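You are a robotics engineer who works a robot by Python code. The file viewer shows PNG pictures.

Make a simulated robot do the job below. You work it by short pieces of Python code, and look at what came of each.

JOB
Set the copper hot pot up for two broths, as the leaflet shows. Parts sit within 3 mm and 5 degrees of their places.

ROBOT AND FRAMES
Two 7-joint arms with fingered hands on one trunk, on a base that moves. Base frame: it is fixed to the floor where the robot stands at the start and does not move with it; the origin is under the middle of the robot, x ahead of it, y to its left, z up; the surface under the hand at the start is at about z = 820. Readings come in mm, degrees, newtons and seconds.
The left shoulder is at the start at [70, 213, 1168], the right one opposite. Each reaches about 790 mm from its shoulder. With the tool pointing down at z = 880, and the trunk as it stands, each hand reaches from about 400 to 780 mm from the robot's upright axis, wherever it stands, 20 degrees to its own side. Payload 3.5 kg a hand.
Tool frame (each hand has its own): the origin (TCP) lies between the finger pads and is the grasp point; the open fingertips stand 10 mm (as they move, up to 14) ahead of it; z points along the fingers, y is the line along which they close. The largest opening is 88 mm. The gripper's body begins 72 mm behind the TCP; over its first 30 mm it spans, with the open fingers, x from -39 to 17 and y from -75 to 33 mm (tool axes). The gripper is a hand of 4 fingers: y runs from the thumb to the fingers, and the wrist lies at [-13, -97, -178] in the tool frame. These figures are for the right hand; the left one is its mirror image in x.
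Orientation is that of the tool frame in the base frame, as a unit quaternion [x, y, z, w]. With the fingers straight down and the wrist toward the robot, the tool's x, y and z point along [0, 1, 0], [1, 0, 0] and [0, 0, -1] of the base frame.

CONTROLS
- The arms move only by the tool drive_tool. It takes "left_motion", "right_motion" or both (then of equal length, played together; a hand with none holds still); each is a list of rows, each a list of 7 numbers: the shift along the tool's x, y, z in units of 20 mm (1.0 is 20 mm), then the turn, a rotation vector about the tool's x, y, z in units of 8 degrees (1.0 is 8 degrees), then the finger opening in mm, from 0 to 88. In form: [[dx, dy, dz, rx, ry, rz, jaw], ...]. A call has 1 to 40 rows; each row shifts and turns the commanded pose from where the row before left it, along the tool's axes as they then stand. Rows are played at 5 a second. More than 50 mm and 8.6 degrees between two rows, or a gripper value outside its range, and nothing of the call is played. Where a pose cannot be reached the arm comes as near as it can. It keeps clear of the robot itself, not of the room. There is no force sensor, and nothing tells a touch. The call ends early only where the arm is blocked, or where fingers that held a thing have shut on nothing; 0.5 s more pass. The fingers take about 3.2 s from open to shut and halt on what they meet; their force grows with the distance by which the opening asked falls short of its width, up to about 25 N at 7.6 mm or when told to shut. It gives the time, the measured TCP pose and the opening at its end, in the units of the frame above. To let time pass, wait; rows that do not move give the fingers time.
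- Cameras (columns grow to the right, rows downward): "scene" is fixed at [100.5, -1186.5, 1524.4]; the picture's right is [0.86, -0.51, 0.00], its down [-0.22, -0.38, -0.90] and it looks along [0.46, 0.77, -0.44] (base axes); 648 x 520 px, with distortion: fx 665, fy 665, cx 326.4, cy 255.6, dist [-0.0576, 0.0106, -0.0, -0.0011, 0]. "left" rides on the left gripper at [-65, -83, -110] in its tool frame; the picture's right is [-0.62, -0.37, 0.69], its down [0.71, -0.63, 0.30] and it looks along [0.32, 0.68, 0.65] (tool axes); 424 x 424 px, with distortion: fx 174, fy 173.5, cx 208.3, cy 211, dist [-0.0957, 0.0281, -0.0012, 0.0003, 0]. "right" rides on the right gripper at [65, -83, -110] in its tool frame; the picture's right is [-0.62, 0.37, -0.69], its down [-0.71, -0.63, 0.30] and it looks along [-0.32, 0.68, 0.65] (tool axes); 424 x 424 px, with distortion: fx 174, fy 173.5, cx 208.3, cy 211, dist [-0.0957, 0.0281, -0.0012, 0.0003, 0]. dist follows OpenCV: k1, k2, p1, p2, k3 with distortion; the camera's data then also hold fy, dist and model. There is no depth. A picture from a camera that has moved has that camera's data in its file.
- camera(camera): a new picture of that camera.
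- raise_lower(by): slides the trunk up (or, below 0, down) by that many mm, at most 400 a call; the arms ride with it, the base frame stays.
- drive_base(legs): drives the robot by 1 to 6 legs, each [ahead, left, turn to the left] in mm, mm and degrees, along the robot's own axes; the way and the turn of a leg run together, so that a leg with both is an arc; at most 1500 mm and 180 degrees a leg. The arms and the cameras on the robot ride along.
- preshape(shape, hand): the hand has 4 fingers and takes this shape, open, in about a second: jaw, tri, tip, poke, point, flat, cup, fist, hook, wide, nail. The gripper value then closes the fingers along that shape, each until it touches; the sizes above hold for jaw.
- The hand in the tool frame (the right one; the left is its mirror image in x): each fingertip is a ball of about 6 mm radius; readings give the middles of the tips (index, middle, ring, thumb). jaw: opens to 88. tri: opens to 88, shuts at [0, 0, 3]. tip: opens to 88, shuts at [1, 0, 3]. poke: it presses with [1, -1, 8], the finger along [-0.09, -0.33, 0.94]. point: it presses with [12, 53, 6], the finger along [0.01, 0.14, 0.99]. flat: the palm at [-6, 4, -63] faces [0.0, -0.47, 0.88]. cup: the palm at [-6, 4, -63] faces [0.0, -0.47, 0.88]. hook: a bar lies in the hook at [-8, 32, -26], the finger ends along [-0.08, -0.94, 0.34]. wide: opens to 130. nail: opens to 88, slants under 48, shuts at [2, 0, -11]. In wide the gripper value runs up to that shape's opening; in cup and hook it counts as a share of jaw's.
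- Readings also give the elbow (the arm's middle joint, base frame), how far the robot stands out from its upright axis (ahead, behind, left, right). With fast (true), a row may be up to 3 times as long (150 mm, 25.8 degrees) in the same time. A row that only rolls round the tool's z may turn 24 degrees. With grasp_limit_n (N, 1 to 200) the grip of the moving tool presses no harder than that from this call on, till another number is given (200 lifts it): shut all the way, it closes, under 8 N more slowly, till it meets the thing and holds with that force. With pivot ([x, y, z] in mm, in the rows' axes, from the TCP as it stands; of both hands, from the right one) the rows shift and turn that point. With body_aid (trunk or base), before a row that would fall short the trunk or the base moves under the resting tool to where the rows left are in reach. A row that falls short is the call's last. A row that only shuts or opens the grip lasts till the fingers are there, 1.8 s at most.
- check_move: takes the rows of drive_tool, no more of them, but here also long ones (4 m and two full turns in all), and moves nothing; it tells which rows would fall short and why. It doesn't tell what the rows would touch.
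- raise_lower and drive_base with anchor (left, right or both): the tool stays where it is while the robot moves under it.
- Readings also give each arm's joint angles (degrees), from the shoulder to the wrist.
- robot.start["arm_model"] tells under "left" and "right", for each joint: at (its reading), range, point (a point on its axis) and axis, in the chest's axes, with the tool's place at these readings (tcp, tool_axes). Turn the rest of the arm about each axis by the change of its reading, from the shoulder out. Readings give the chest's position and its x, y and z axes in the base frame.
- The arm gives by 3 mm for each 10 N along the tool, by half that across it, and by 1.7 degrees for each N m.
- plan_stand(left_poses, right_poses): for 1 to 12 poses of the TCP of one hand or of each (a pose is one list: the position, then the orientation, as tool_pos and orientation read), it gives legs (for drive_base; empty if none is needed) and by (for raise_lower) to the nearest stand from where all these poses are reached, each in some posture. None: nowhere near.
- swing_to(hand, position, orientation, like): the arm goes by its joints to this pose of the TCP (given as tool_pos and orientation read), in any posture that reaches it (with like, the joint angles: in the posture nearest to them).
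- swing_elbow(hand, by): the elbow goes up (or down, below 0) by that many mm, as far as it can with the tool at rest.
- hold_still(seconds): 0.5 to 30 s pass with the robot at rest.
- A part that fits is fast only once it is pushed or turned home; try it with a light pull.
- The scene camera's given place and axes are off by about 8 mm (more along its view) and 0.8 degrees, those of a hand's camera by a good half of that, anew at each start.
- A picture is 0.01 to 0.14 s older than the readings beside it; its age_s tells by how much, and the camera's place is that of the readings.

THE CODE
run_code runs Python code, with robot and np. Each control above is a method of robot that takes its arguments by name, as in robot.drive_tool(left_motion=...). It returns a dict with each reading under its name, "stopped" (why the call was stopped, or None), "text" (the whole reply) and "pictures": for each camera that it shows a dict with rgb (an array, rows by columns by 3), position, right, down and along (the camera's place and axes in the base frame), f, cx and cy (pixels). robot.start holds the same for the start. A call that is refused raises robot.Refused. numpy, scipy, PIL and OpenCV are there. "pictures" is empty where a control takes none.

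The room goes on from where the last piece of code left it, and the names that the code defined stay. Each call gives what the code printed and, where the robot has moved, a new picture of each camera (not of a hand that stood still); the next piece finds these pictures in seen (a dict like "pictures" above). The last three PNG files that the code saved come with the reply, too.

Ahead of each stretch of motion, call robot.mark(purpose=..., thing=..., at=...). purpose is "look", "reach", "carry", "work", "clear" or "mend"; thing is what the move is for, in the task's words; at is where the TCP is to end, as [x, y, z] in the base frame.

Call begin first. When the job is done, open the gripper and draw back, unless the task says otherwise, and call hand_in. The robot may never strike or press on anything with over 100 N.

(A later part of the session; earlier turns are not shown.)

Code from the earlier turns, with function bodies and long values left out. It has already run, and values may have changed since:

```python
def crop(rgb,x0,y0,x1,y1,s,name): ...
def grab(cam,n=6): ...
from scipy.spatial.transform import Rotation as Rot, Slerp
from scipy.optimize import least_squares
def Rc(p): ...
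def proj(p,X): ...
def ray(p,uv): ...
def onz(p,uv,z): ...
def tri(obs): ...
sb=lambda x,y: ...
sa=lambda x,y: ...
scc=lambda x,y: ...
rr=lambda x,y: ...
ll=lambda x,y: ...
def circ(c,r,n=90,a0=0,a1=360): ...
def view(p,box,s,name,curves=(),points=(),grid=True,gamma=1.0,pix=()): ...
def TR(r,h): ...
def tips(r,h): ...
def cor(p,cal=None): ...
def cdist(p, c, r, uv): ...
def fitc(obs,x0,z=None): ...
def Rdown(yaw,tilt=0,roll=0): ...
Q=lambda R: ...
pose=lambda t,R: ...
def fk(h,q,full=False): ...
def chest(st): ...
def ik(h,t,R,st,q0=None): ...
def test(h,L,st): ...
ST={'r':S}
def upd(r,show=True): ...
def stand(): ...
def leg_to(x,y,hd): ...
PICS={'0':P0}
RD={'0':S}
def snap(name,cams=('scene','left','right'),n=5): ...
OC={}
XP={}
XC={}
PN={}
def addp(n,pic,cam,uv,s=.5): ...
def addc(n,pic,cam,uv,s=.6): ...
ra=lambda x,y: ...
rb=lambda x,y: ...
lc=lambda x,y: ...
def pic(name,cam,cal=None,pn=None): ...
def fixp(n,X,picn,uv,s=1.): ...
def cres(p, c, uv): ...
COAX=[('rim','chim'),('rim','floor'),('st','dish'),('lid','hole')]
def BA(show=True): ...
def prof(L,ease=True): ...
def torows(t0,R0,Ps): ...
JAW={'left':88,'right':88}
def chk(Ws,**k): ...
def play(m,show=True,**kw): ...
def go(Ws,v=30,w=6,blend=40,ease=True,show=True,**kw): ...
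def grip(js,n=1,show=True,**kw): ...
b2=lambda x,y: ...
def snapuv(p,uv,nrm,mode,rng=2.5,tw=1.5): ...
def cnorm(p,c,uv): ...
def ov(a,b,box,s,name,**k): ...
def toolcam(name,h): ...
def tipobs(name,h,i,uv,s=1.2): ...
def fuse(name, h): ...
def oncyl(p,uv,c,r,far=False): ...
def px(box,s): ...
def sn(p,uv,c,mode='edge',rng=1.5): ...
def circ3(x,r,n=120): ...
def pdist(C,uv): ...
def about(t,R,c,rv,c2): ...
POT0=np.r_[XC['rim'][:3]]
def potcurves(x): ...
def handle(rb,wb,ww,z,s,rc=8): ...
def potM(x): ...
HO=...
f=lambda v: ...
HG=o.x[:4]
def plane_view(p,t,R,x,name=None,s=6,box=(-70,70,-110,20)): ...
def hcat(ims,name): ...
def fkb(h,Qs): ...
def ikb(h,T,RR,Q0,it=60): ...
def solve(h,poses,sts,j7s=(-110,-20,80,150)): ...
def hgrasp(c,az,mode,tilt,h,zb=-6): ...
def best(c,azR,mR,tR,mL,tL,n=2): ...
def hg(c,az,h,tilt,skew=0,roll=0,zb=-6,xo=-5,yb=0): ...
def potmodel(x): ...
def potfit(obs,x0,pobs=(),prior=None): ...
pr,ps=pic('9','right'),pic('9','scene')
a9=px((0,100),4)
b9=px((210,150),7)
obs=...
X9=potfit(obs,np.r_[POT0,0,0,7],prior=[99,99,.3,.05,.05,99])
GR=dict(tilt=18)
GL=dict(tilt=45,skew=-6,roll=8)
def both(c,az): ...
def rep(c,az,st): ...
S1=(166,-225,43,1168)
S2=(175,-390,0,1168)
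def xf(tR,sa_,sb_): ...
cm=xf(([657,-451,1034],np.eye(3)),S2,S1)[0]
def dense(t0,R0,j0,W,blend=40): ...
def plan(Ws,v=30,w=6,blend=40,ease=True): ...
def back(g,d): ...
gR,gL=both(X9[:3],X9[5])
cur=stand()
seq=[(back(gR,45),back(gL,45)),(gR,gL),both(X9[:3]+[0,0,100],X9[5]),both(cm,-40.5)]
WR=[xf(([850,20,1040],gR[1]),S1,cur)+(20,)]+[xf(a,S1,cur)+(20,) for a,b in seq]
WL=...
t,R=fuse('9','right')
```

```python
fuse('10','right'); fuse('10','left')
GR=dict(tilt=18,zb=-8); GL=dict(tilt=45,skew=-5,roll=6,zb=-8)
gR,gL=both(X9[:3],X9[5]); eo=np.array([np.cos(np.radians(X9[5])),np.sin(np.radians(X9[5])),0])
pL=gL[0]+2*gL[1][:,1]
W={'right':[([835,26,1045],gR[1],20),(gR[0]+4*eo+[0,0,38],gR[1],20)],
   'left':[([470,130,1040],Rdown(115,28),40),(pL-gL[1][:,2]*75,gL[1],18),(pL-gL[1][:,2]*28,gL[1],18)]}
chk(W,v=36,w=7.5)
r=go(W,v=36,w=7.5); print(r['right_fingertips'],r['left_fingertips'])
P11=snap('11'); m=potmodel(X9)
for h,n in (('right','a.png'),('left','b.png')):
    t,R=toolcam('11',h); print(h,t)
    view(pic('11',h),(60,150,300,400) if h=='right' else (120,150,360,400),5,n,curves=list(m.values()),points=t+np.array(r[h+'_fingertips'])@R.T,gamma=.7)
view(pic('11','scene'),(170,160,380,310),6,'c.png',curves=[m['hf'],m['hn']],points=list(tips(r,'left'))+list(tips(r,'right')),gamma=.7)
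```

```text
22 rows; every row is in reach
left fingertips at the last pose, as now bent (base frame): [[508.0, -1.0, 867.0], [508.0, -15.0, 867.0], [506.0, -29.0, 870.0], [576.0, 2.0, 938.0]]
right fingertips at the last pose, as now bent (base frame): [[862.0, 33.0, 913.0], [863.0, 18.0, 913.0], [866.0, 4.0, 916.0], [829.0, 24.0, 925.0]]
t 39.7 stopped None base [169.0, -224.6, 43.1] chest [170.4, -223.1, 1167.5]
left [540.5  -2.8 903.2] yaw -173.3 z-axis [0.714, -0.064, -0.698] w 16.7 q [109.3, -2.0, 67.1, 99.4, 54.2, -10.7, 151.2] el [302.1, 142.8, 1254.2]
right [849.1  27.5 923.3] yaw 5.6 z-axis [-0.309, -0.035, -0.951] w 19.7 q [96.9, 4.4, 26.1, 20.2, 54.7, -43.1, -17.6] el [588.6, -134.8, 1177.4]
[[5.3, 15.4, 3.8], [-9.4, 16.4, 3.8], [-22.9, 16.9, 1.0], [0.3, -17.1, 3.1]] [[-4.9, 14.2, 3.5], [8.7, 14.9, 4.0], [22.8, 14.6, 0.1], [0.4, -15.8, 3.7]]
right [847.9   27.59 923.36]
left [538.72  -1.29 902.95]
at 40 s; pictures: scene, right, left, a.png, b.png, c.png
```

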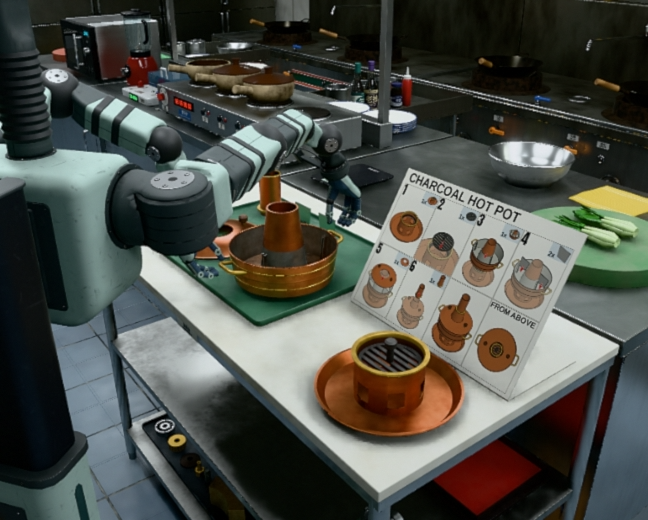

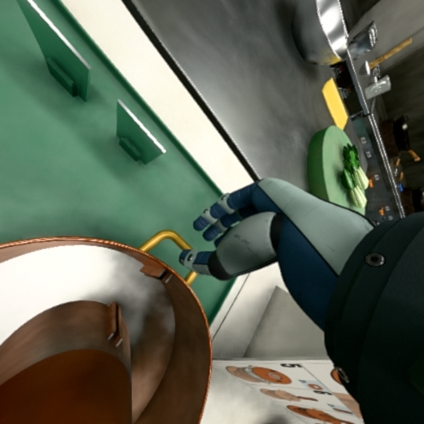

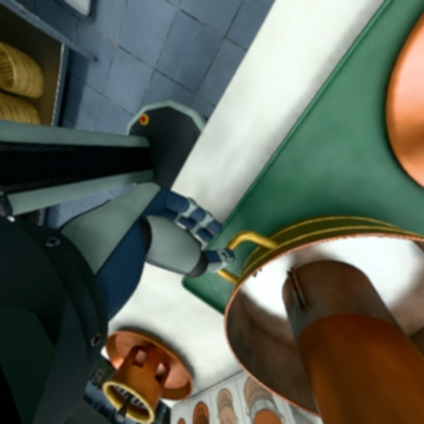

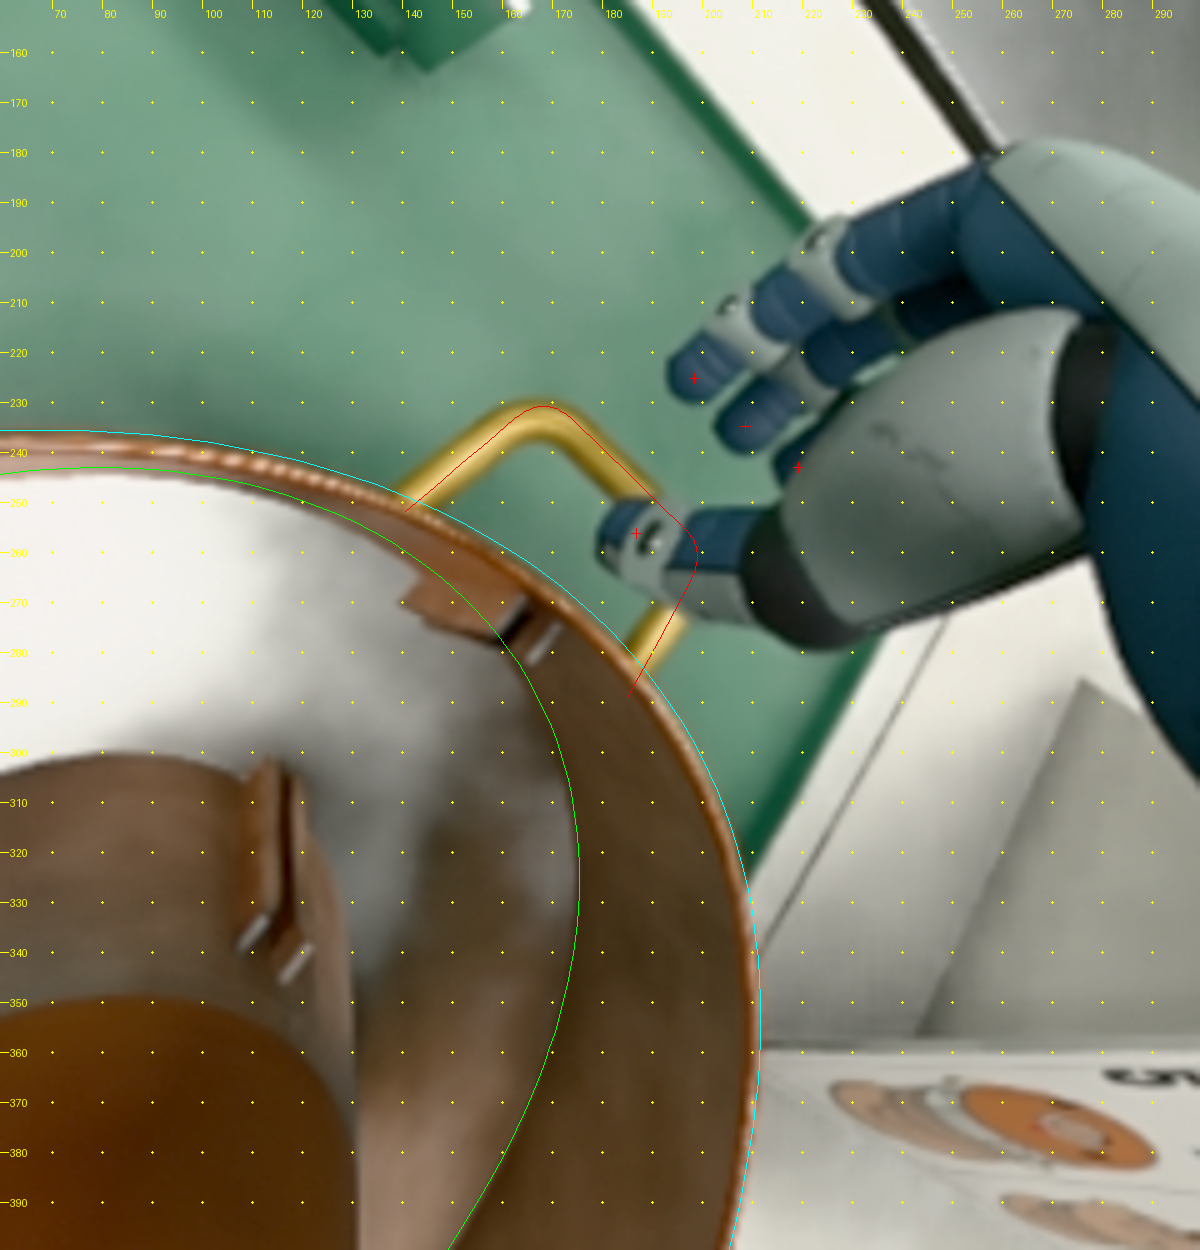

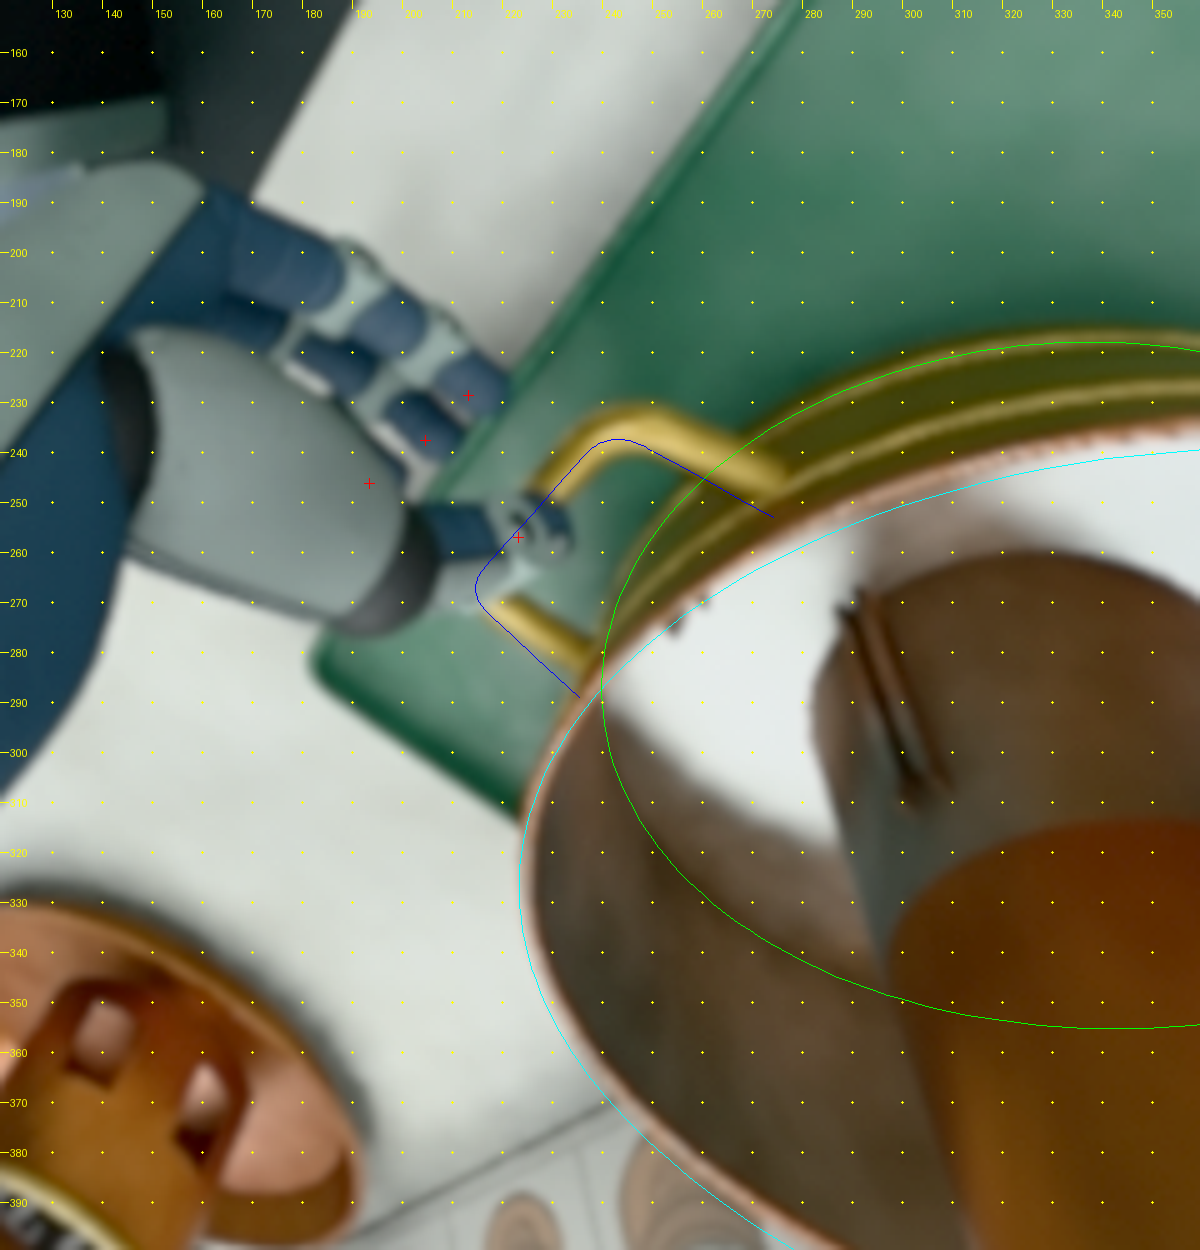

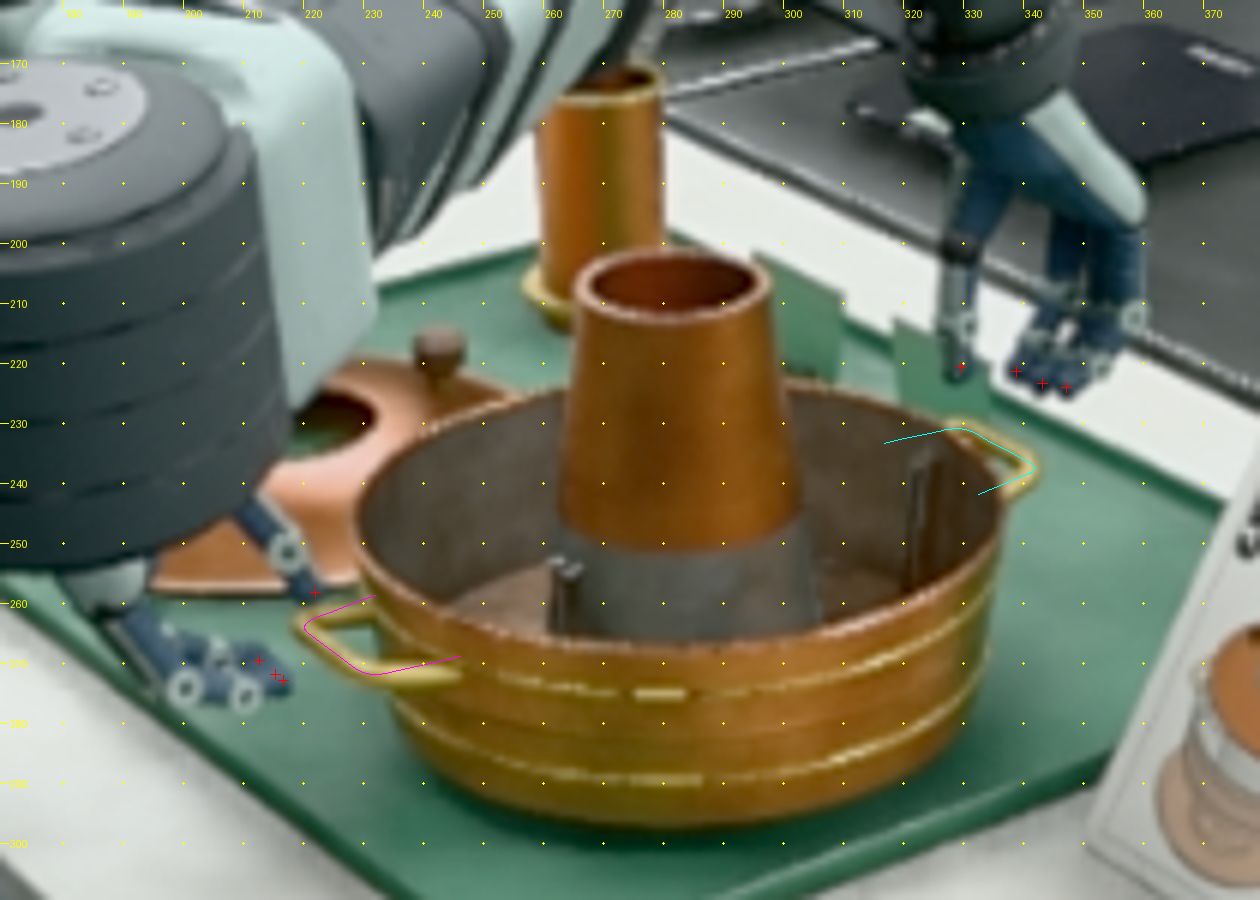

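```python
def autoc(name,cam,c,arcs,mode,rng=3,step=6,p=None):
    p=p or pic(name,cam); X=np.concatenate([circ(c,c[3],max(2,int((b-a)/step)),a,b) for a,b in arcs]); uv=proj(p,X); H,Wd=p['rgb'].shape[:2]
    ok=(uv[:,0]>3)&(uv[:,1]>3)&(uv[:,0]<Wd-4)&(uv[:,1]<H-4); return sn(p,uv[ok],c,mode,rng)
XC['rim9']=np.r_[X9[:3],118.35]; XC['chim9']=np.r_[X9[:2],994.4,32.4]; XC['floor9']=np.r_[X9[:2],840,108.9]; COAX+=[('rim9','chim9'),('rim9','floor9')]
addc('rim9','9','right',obs[0][2]); addc('chim9','9','right',obs[1][2],.8); addc('chim9','9','scene',obs[4][2]); addc('rim9','9','scene',obs[5][2])
a11=px((60,150),5); b11=px((120,150),5)
addc('rim9','11','right',sn(pic('11','right'),a11([(20,447),(150,449),(300,472),(450,528),(570,610),(670,720),(735,860),(755,1020),(730,1220)]),XC['rim9'],1.2,1.5),.8)
addc('floor9','11','right',sn(pic('11','right'),a11([(20,477),(130,474),(250,494),(380,543)]),XC['floor9']),.8)
addc('rim9','11','left',sn(pic('11','left'),b11([(1180,427),(1050,443),(900,483),(760,552),(620,660),(545,770),(523,880),(555,1020),(650,1145),(780,1232)]),XC['rim9'],1.2,1.),1.)
tipobs('11','left',0,(215.3,226.7)); tipobs('11','left',1,(206.5,235.8)); tipobs('11','right',0,(198.4,224.7)); tipobs('11','right',1,(208,234.7))
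BA(['rim9','rim','st','lid'])
pl=pic('11','left')
view(pl,(80,300,260,424),6,'a.png',curves=[circ(XC[n],XC[n][3]) for n in ('st','dish','dishf','rim9')],gamma=.7)
view(pic('10','left'),(190,0,424,280),5,'b.png',curves=[circ(XC[n],XC[n][3]) for n in ('lid','hole','exttop','rim9')],points=[XP[n] for n in ('tNL','knobN','knobF','div1L','div1R','div2L','div2R','btn','disp')],gamma=.8)
view(pic('11','right'),(0,0,180,180),7,'c.png',points=[XP[n] for n in ('div1L','div1R','div2L','div2R','div2BL','div2BR')],gamma=.8)
```

```text
nominal [[214.18 228.56]] seen (215.3, 226.7)
nominal [[205.23 237.87]] seen (206.5, 235.8)
nominal [[202.44 227.43]] seen (198.4, 224.7)
nominal [[212.53 237.17]] seen (208, 234.7)
cal scene [-4.63  3.19 15.11 -0.13 -0.16 -0.1 ] sd [1.85 1.85 2.65 0.08 0.08 0.08]
cal left [-1.25  1.04 -7.1  -0.17 -0.29 -0.28] sd [0.84 0.76 0.91 0.12 0.14 0.12]
cal right [ 2.8   1.85 -1.47 -0.11 -0.32 -0.28] sd [0.56 0.47 0.64 0.09 0.09 0.08]
c lid [648.1  276.26 831.43 121.2 ] sd [0.67 0.71 1.14 0.43]
c rim [698.12   5.83 908.92 118.43] sd [0.43 0.41 0.74 0.18]
c rim9 [700.07   6.44 908.57 118.32] sd [0.39 0.49 0.71 0.27]
c st [ 657.14 -450.8   904.53   60.2 ] sd [0.66 0.63 0.89 0.27]
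bad [(('P', 'div1L', '0', 'left'), 0.63), (('P', 'div1R', '0', 'left'), 0.96), (('P', 'div2L', '0', 'left'), 0.78), (('P', 'div2R', '0', 'left'), 0.8), (('P', 'leafBL', '0', 'right'), 0.65), (('P', 'div1L', '1', 'right'), 0.72), (('P', 'div2BR', '1', 'left'), 0.53), (('P', 'rth2', '2', 'scene'), 0.97), (('P', 'tip2right1', '2', 'right'), 0.55), (('P', 'rri4', '4', 'scene'), 0.69), (('P', 'tNL', '7', 'right'), 0.53), (('P', 'tip11right0', '11', 'right'), 0.75), (('P', 'tip11right1', '11', 'right'), 0.67), (('C', 'rim', '0', 'left'), 0.6), (('C', 'st', '0', 'right'), 0.53), (('C', 'dish', '0', 'scene'), 0.85), (('C', 'dish', '0', 'right'), 0.68), (('C', 'lid', '0', 'left'), 0.86), (('C', 'lid', '0', 'right'), 0.73), (('C', 'grate', '0', 'right'), 0.53), (('C', 'lid', '1', 'right'), 0.6), (('C', 'lid', '1', 'left'), 0.82), (('C', 'rim', '2', 'right'), 0.53), (('C', 'rim', '7', 'right'), 0.59), (('C', 'chim', '7', 'right'), 0.62), (('C', 'rim9', '9', 'right'), 0.52), (('C', 'chim9', '9', 'right'), 0.54), (('C', 'rim9', '11', 'left'), 0.71)]
at 40 s; pictures: a.png, b.png, c.png
```

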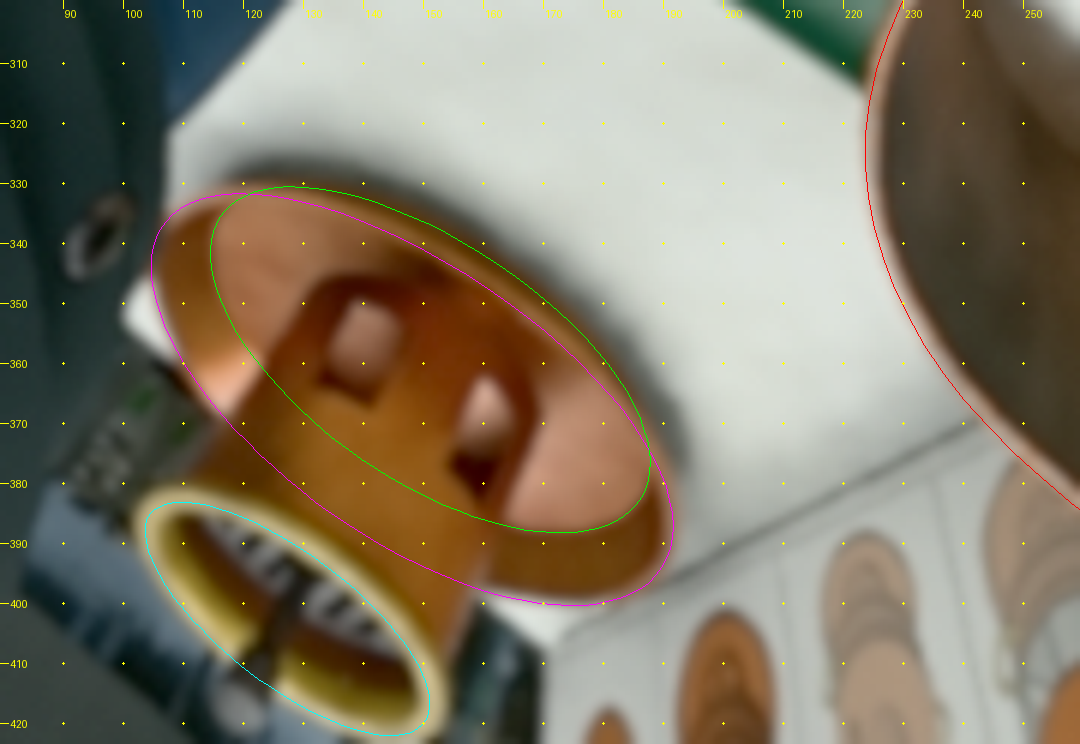

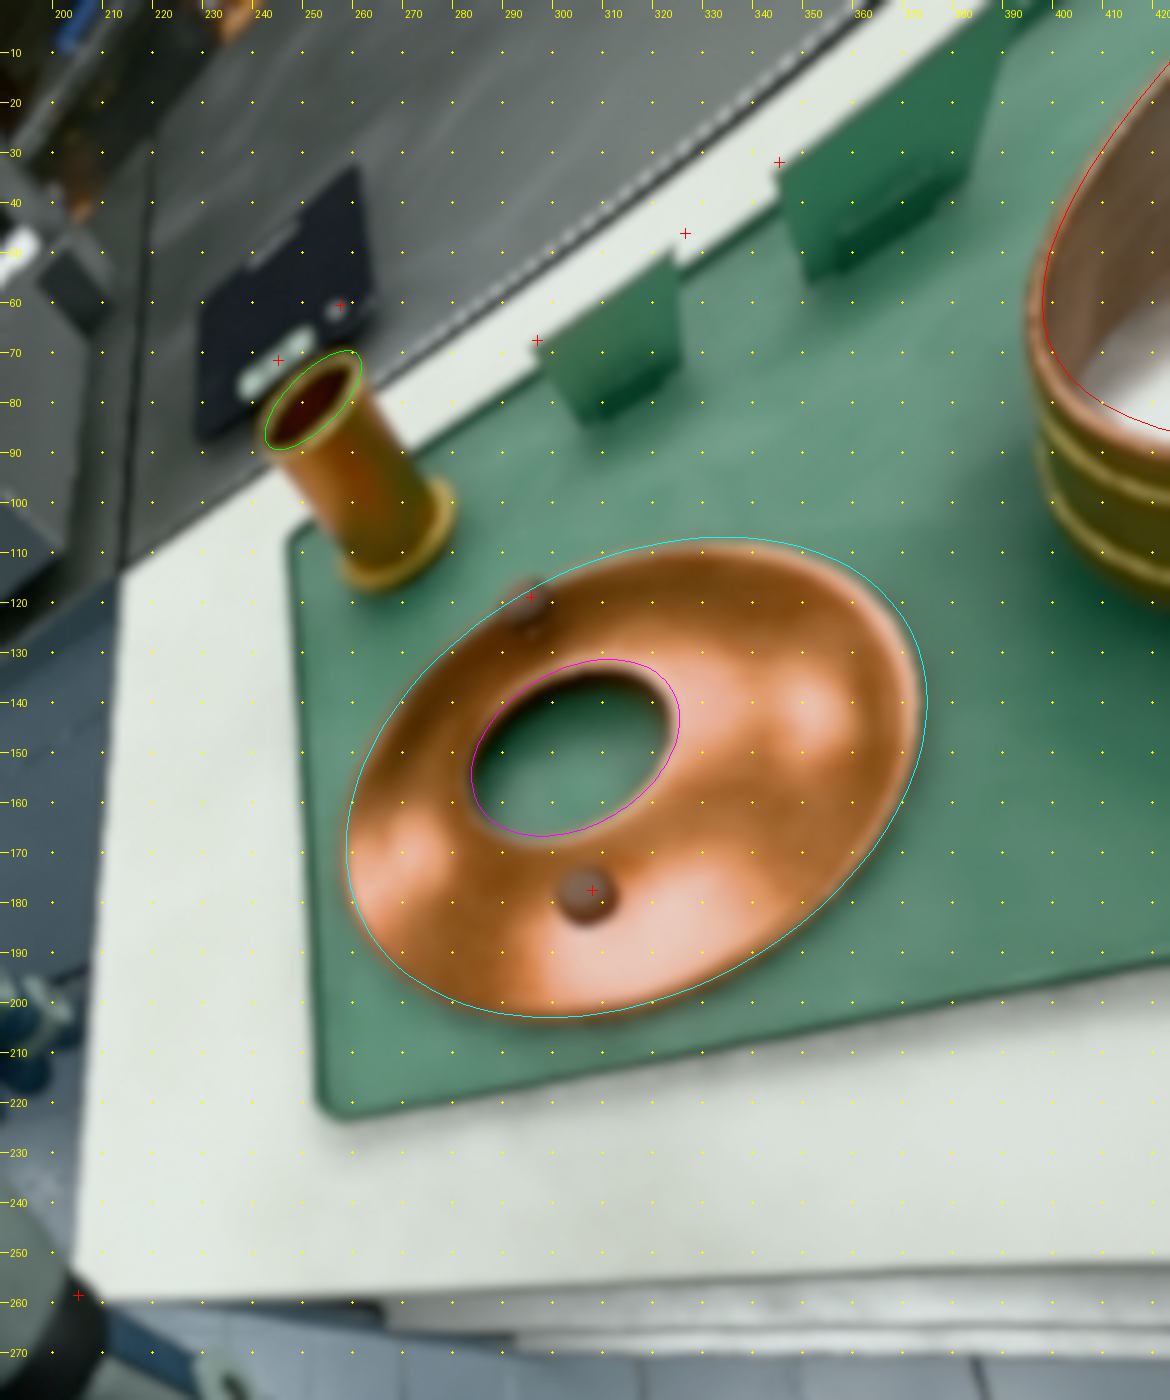

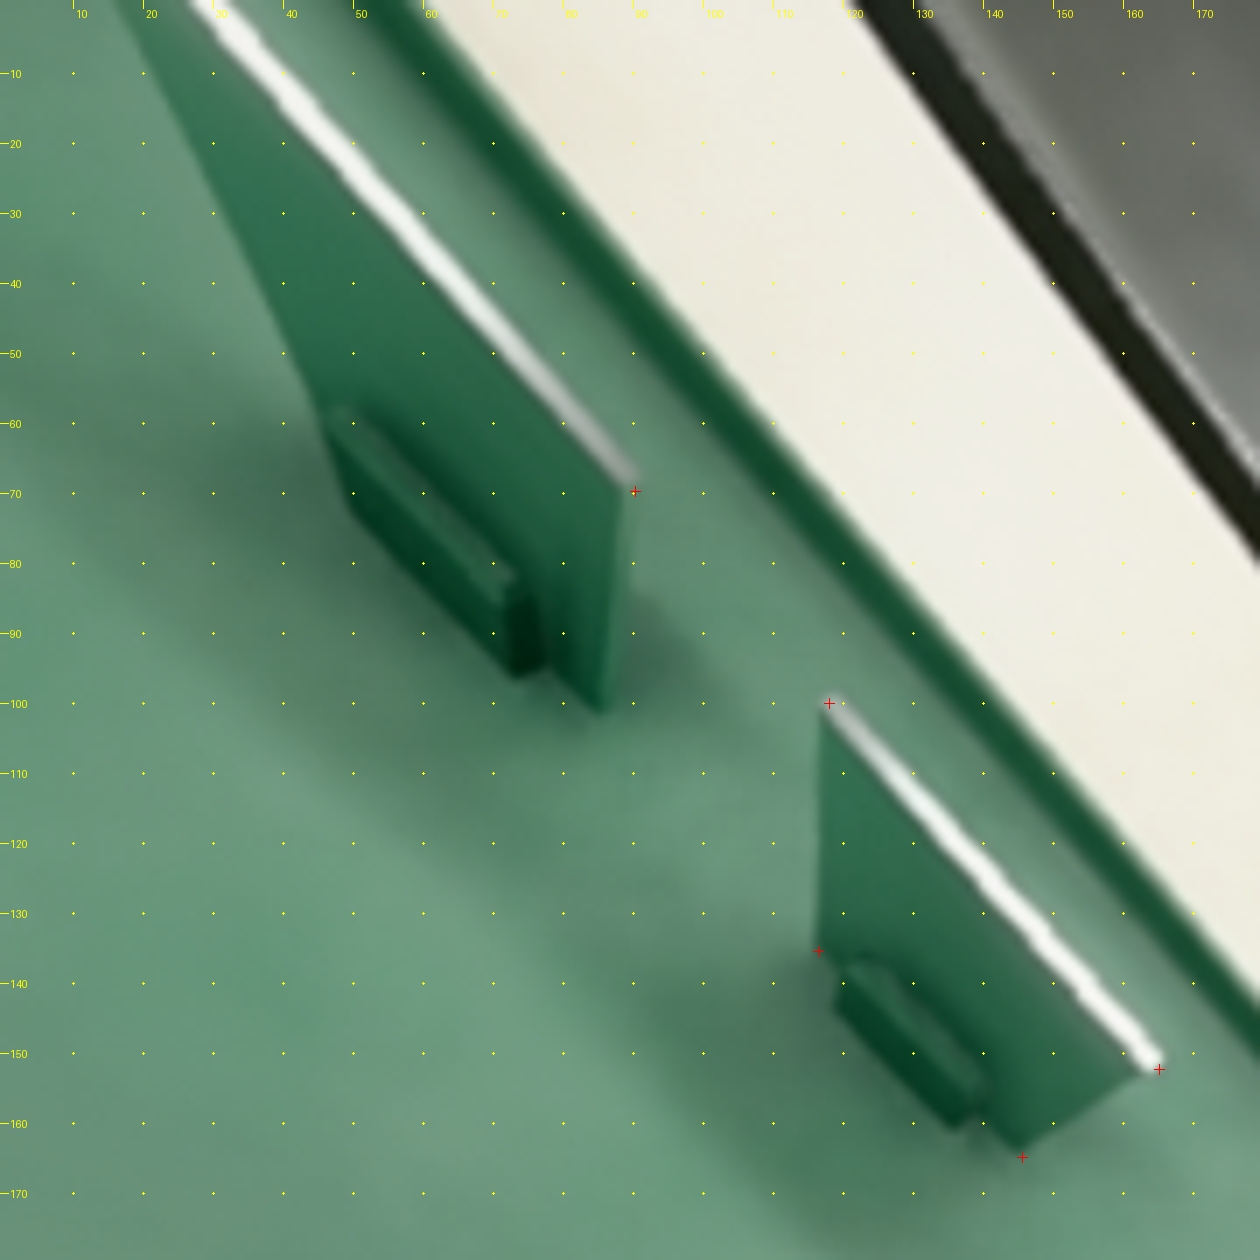

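```python
_h=handle
def handle(rb,wb,ww,z,zw,s):
    P=_h(rb,wb,ww,z,s); P[:,2]=z+(zw-z)*(rb-abs(P[:,0]))/(rb-112); return P
names=[('7','right'),('2','right'),('3','right'),('0','right'),('0','left'),('0','scene'),('0','scene'),('1','right')]
HO=[(pic(*n),s,uv) for n,(p,s,uv) in zip(names,HO)]; POT0=XC['rim'][:3].copy()
f=lambda v:np.concatenate([pdist(proj(p,handle(*v[:5],s)@potM([0,0,0,0,0,v[5]]).T+POT0),np.array(uv,float)) for i,(p,s,uv) in enumerate(HO) if i!=2])
o=least_squares(f,[145,24,28,-16,-24,7],loss='soft_l1',f_scale=.5); print(o.x,np.sqrt(np.mean(o.fun**2))); HG=o.x[:5]
addp('div2L','11','right',(118.3,99.3)); addp('div2R','11','right',(164.8,151.8)); addp('div1R','11','right',(89.8,68.7)); addp('div2BR','11','right',(145.3,164.3)); addp('div2BL','11','right',(116.3,135.3))
addp('knobN','10','left',(307,178.5)); addp('knobF','10','left',(294.2,120)); addp('btn','10','left',(256.5,61.6))
addc('hole','10','left',autoc('10','left',XC['hole'],[(-170,170)],'edge',2.5,30)); addc('st','11','left',autoc('11','left',XC['st'],[(-50,230)],1.2,1.5,25))
BA(['rim9'])
XR=potfit([(pic('11','right'),'rim',OC['rim9','11','right'][0]),(pic('11','right'),'floor',OC['floor9','11','right'][0]),(pic('11','right'),'hf',a11([(415,493),(470,453),(515,420),(542,415),(570,430),(600,460),(625,487),(672,620),(645,660)]))],X9,prior=[9,9,1,.1,.1,9])
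XL=potfit([(pic('11','left'),'rim',OC['rim9','11','left'][0]),(pic('11','left'),'hn',b11([(770,475),(710,443),(660,420),(625,419),(590,442),(550,483),(510,610),(550,637),(580,657)]))],X9,prior=[9,9,1,.1,.1,9])
for h,X,n in (('right',XR,'a.png'),('left',XL,'b.png')):
    print(h,'pn',PN['11',h][:3]@Rc(PICS['11'][h]))
    t,R=toolcam('11',h)
    view(pic('11',h),(120,200,240,320) if h=='right' else (180,200,300,320),8,n,curves=list(potmodel(X).values()),points=t+np.array(r[h+'_fingertips'])@R.T,gamma=.7)
```

```text
[145.15  25.38  30.39 -15.42 -23.02   7.27] 0.5425151505798347
cal scene [-4.27  3.42 14.38 -0.14 -0.14 -0.09] sd [1.8  1.82 2.53 0.08 0.08 0.08]
cal left [-1.34  0.87 -7.68 -0.19 -0.31 -0.3 ] sd [0.79 0.67 0.82 0.1  0.12 0.1 ]
cal right [ 2.83  1.87 -1.53 -0.13 -0.3  -0.28] sd [0.56 0.47 0.61 0.09 0.09 0.08]
c rim9 [699.95   6.34 908.7  118.29] sd [0.38 0.47 0.69 0.25]
bad [(('P', 'div1L', '0', 'left'), 0.64), (('P', 'div1R', '0', 'left'), 0.95), (('P', 'div2L', '0', 'left'), 0.81), (('P', 'div2R', '0', 'left'), 0.8), (('P', 'leafBL', '0', 'right'), 0.66), (('P', 'div1L', '1', 'right'), 0.72), (('P', 'logo', '1', 'left'), 0.5), (('P', 'lth0', '0', 'scene'), 0.6), (('P', 'div2BR', '1', 'left'), 0.52), (('P', 'rth2', '2', 'scene'), 0.99), (('P', 'tip2right1', '2', 'right'), 0.59), (('P', 'rri4', '4', 'scene'), 0.67), (('P', 'tNL', '7', 'right'), 0.52), (('P', 'tip11right0', '11', 'right'), 0.62), (('P', 'tip11right1', '11', 'right'), 0.57), (('C', 'rim', '0', 'left'), 0.58), (('C', 'st', '0', 'right'), 0.52), (('C', 'dish', '0', 'scene'), 0.85), (('C', 'dish', '0', 'right'), 0.69), (('C', 'lid', '0', 'left'), 0.86), (('C', 'lid', '0', 'right'), 0.73), (('C', 'hole', '0', 'scene'), 0.5), (('C', 'grate', '0', 'right'), 0.55), (('C', 'grate', '1', 'left'), 0.53),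 (('C', 'lid', '1', 'right'), 0.61), (('C', 'lid', '1', 'left'), 0.84), (('C', 'rim', '2', 'right'), 0.53), (('C', 'rim', '7', 'right'), 0.59), (('C', 'chim', '7', 'right'), 0.62), (('C', 'rim9', '9', 'right'), 0.52), (('C', 'chim9', '9', 'right'), 0.54), (('C', 'rim9', '11', 'left'), 0.75), (('C', 'hole', '10', 'left'), 0.67)]
pot [699.76   6.49 909.07  -0.01  -0.01   5.73] rms 0.33
pot [699.22   7.04 909.54  -0.01   0.01   4.54] rms 0.58
right pn [ 0.08 -0.18 -0.14]
left pn [ 0.05 -0.3   0.11]
at 40 s; pictures: a.png, b.png
```

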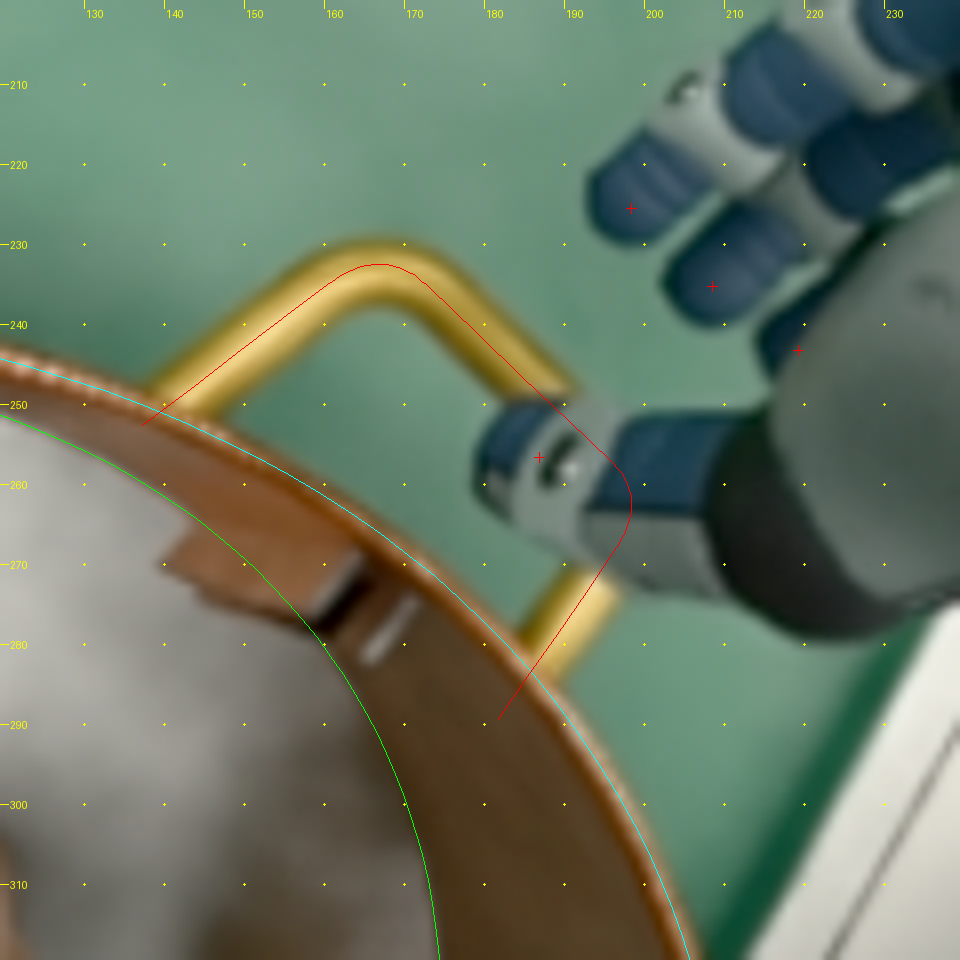

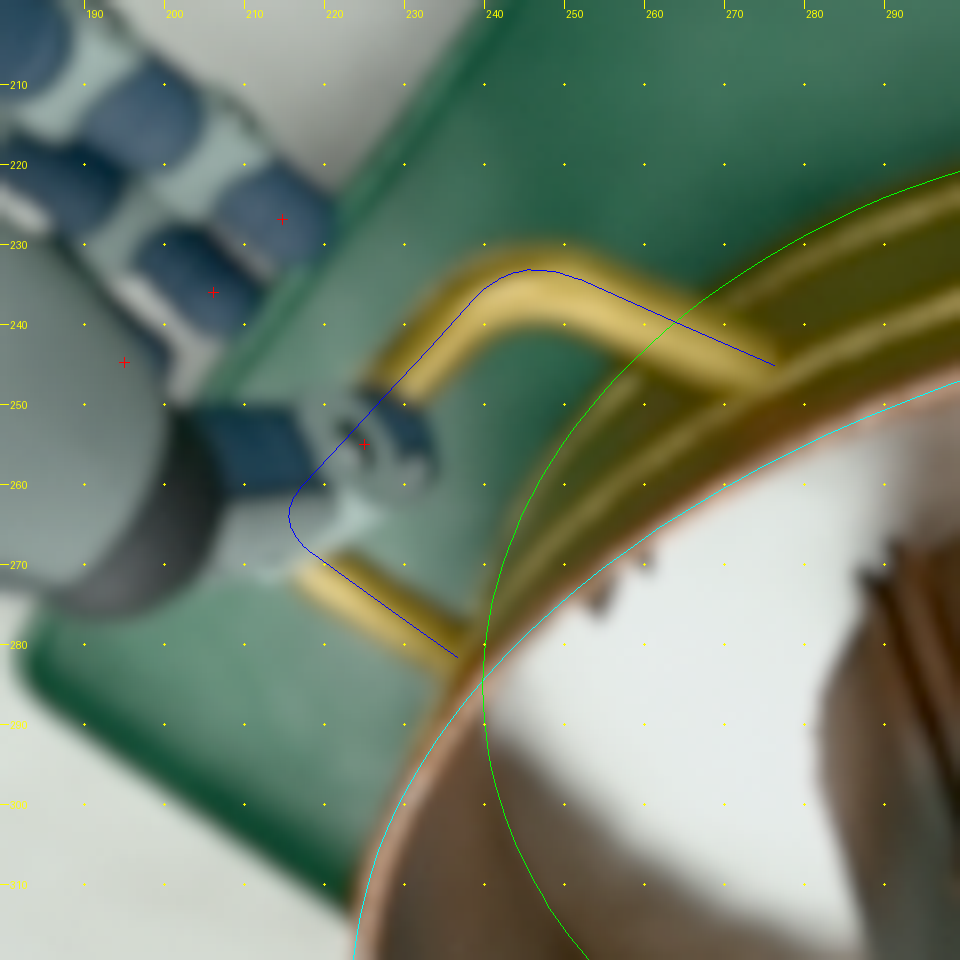

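```python
fuse('11','right'); fuse('11','left')
XA=np.array([700,6.5,908.7,0,0,5.5]); gR,gL=both(XA[:3],XA[5]); pL=gL[0]+2*gL[1][:,1]
W={'right':[(gR[0]+4.5*eo+[0,0,26],gR[1],20),(gR[0]+4*eo+[0,0,4],gR[1],20),(gR[0]+1*eo,gR[1],14)],
   'left':[(pL-gL[1][:,2]*20,gL[1],18),(pL-gL[1][:,2]*3,gL[1],18),(gL[0]+1*gL[1][:,1],gL[1],14)]}
r=go(W,v=8,blend=3)
r=grip({'right':0,'left':0},2); print(r['right_fingertips'],r['left_fingertips'])
P12=snap('12'); m=potmodel(XA)
def two(name,curves,s=7,fn='a.png',box=(130,190,250,310)):
    ims=[]
    for h in ('left','right'):
        t,R=toolcam(name,h); b=box if h=='right' else (414-box[2],box[1],414-box[0],box[3])
        ims.append(view(pic(name,h),b,s,None,curves=curves,points=t+np.array(RD[name][h+'_fingertips'])@R.T,gamma=.7))
    hcat(ims,fn)
two('12',list(m.values()))
view(pic('12','scene'),(190,180,370,310),8,'c.png',curves=[m['hf'],m['hn'],m['rim']],gamma=.7)
```

```text
t 41.5 stopped None base [169.0, -224.6, 43.1] chest [172.0, -223.2, 1166.8]
left [561.3  -3.9 888.9] yaw -173.5 z-axis [0.712, -0.063, -0.699] w 13.6 q [107.1, -5.8, 65.3, 92.3, 53.1, -11.7, 148.5] el [315.2, 129.2, 1236.5]
right [843.4  24.4 883.9] yaw 5.6 z-axis [-0.309, -0.032, -0.951] w 14.2 q [93.2, 6.2, 36.3, 20.8, 57.7, -32.9, -22.2] el [589.8, -141.3, 1161.2]
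t 43.2 stopped None base [169.0, -224.6, 43.1] chest [172.4, -222.9, 1167.5]
left [565.4  -2.5 885.4] yaw -173.5 z-axis [0.718, -0.061, -0.694] w 0.0 q [106.8, -6.1, 65.0, 91.7, 52.9, -11.6, 148.2] el [318.3, 128.2, 1237.5]
right [841.8  24.9 882.9] yaw 5.5 z-axis [-0.313, -0.036, -0.949] w 0.0 q [93.2, 6.3, 36.8, 20.9, 57.9, -32.5, -22.3] el [589.8, -141.3, 1161.2]
[[5.4, 1.6, 3.5], [-8.2, -0.2, 0.0], [-23.1, 1.9, 0.3], [0.4, -3.9, 1.5]] [[-4.8, 3.3, 3.4], [10.0, -0.4, 1.5], [23.5, 6.1, -0.4], [1.2, -0.5, 0.7]]
at 43 s; pictures: scene, right, left, a.png, c.png
```

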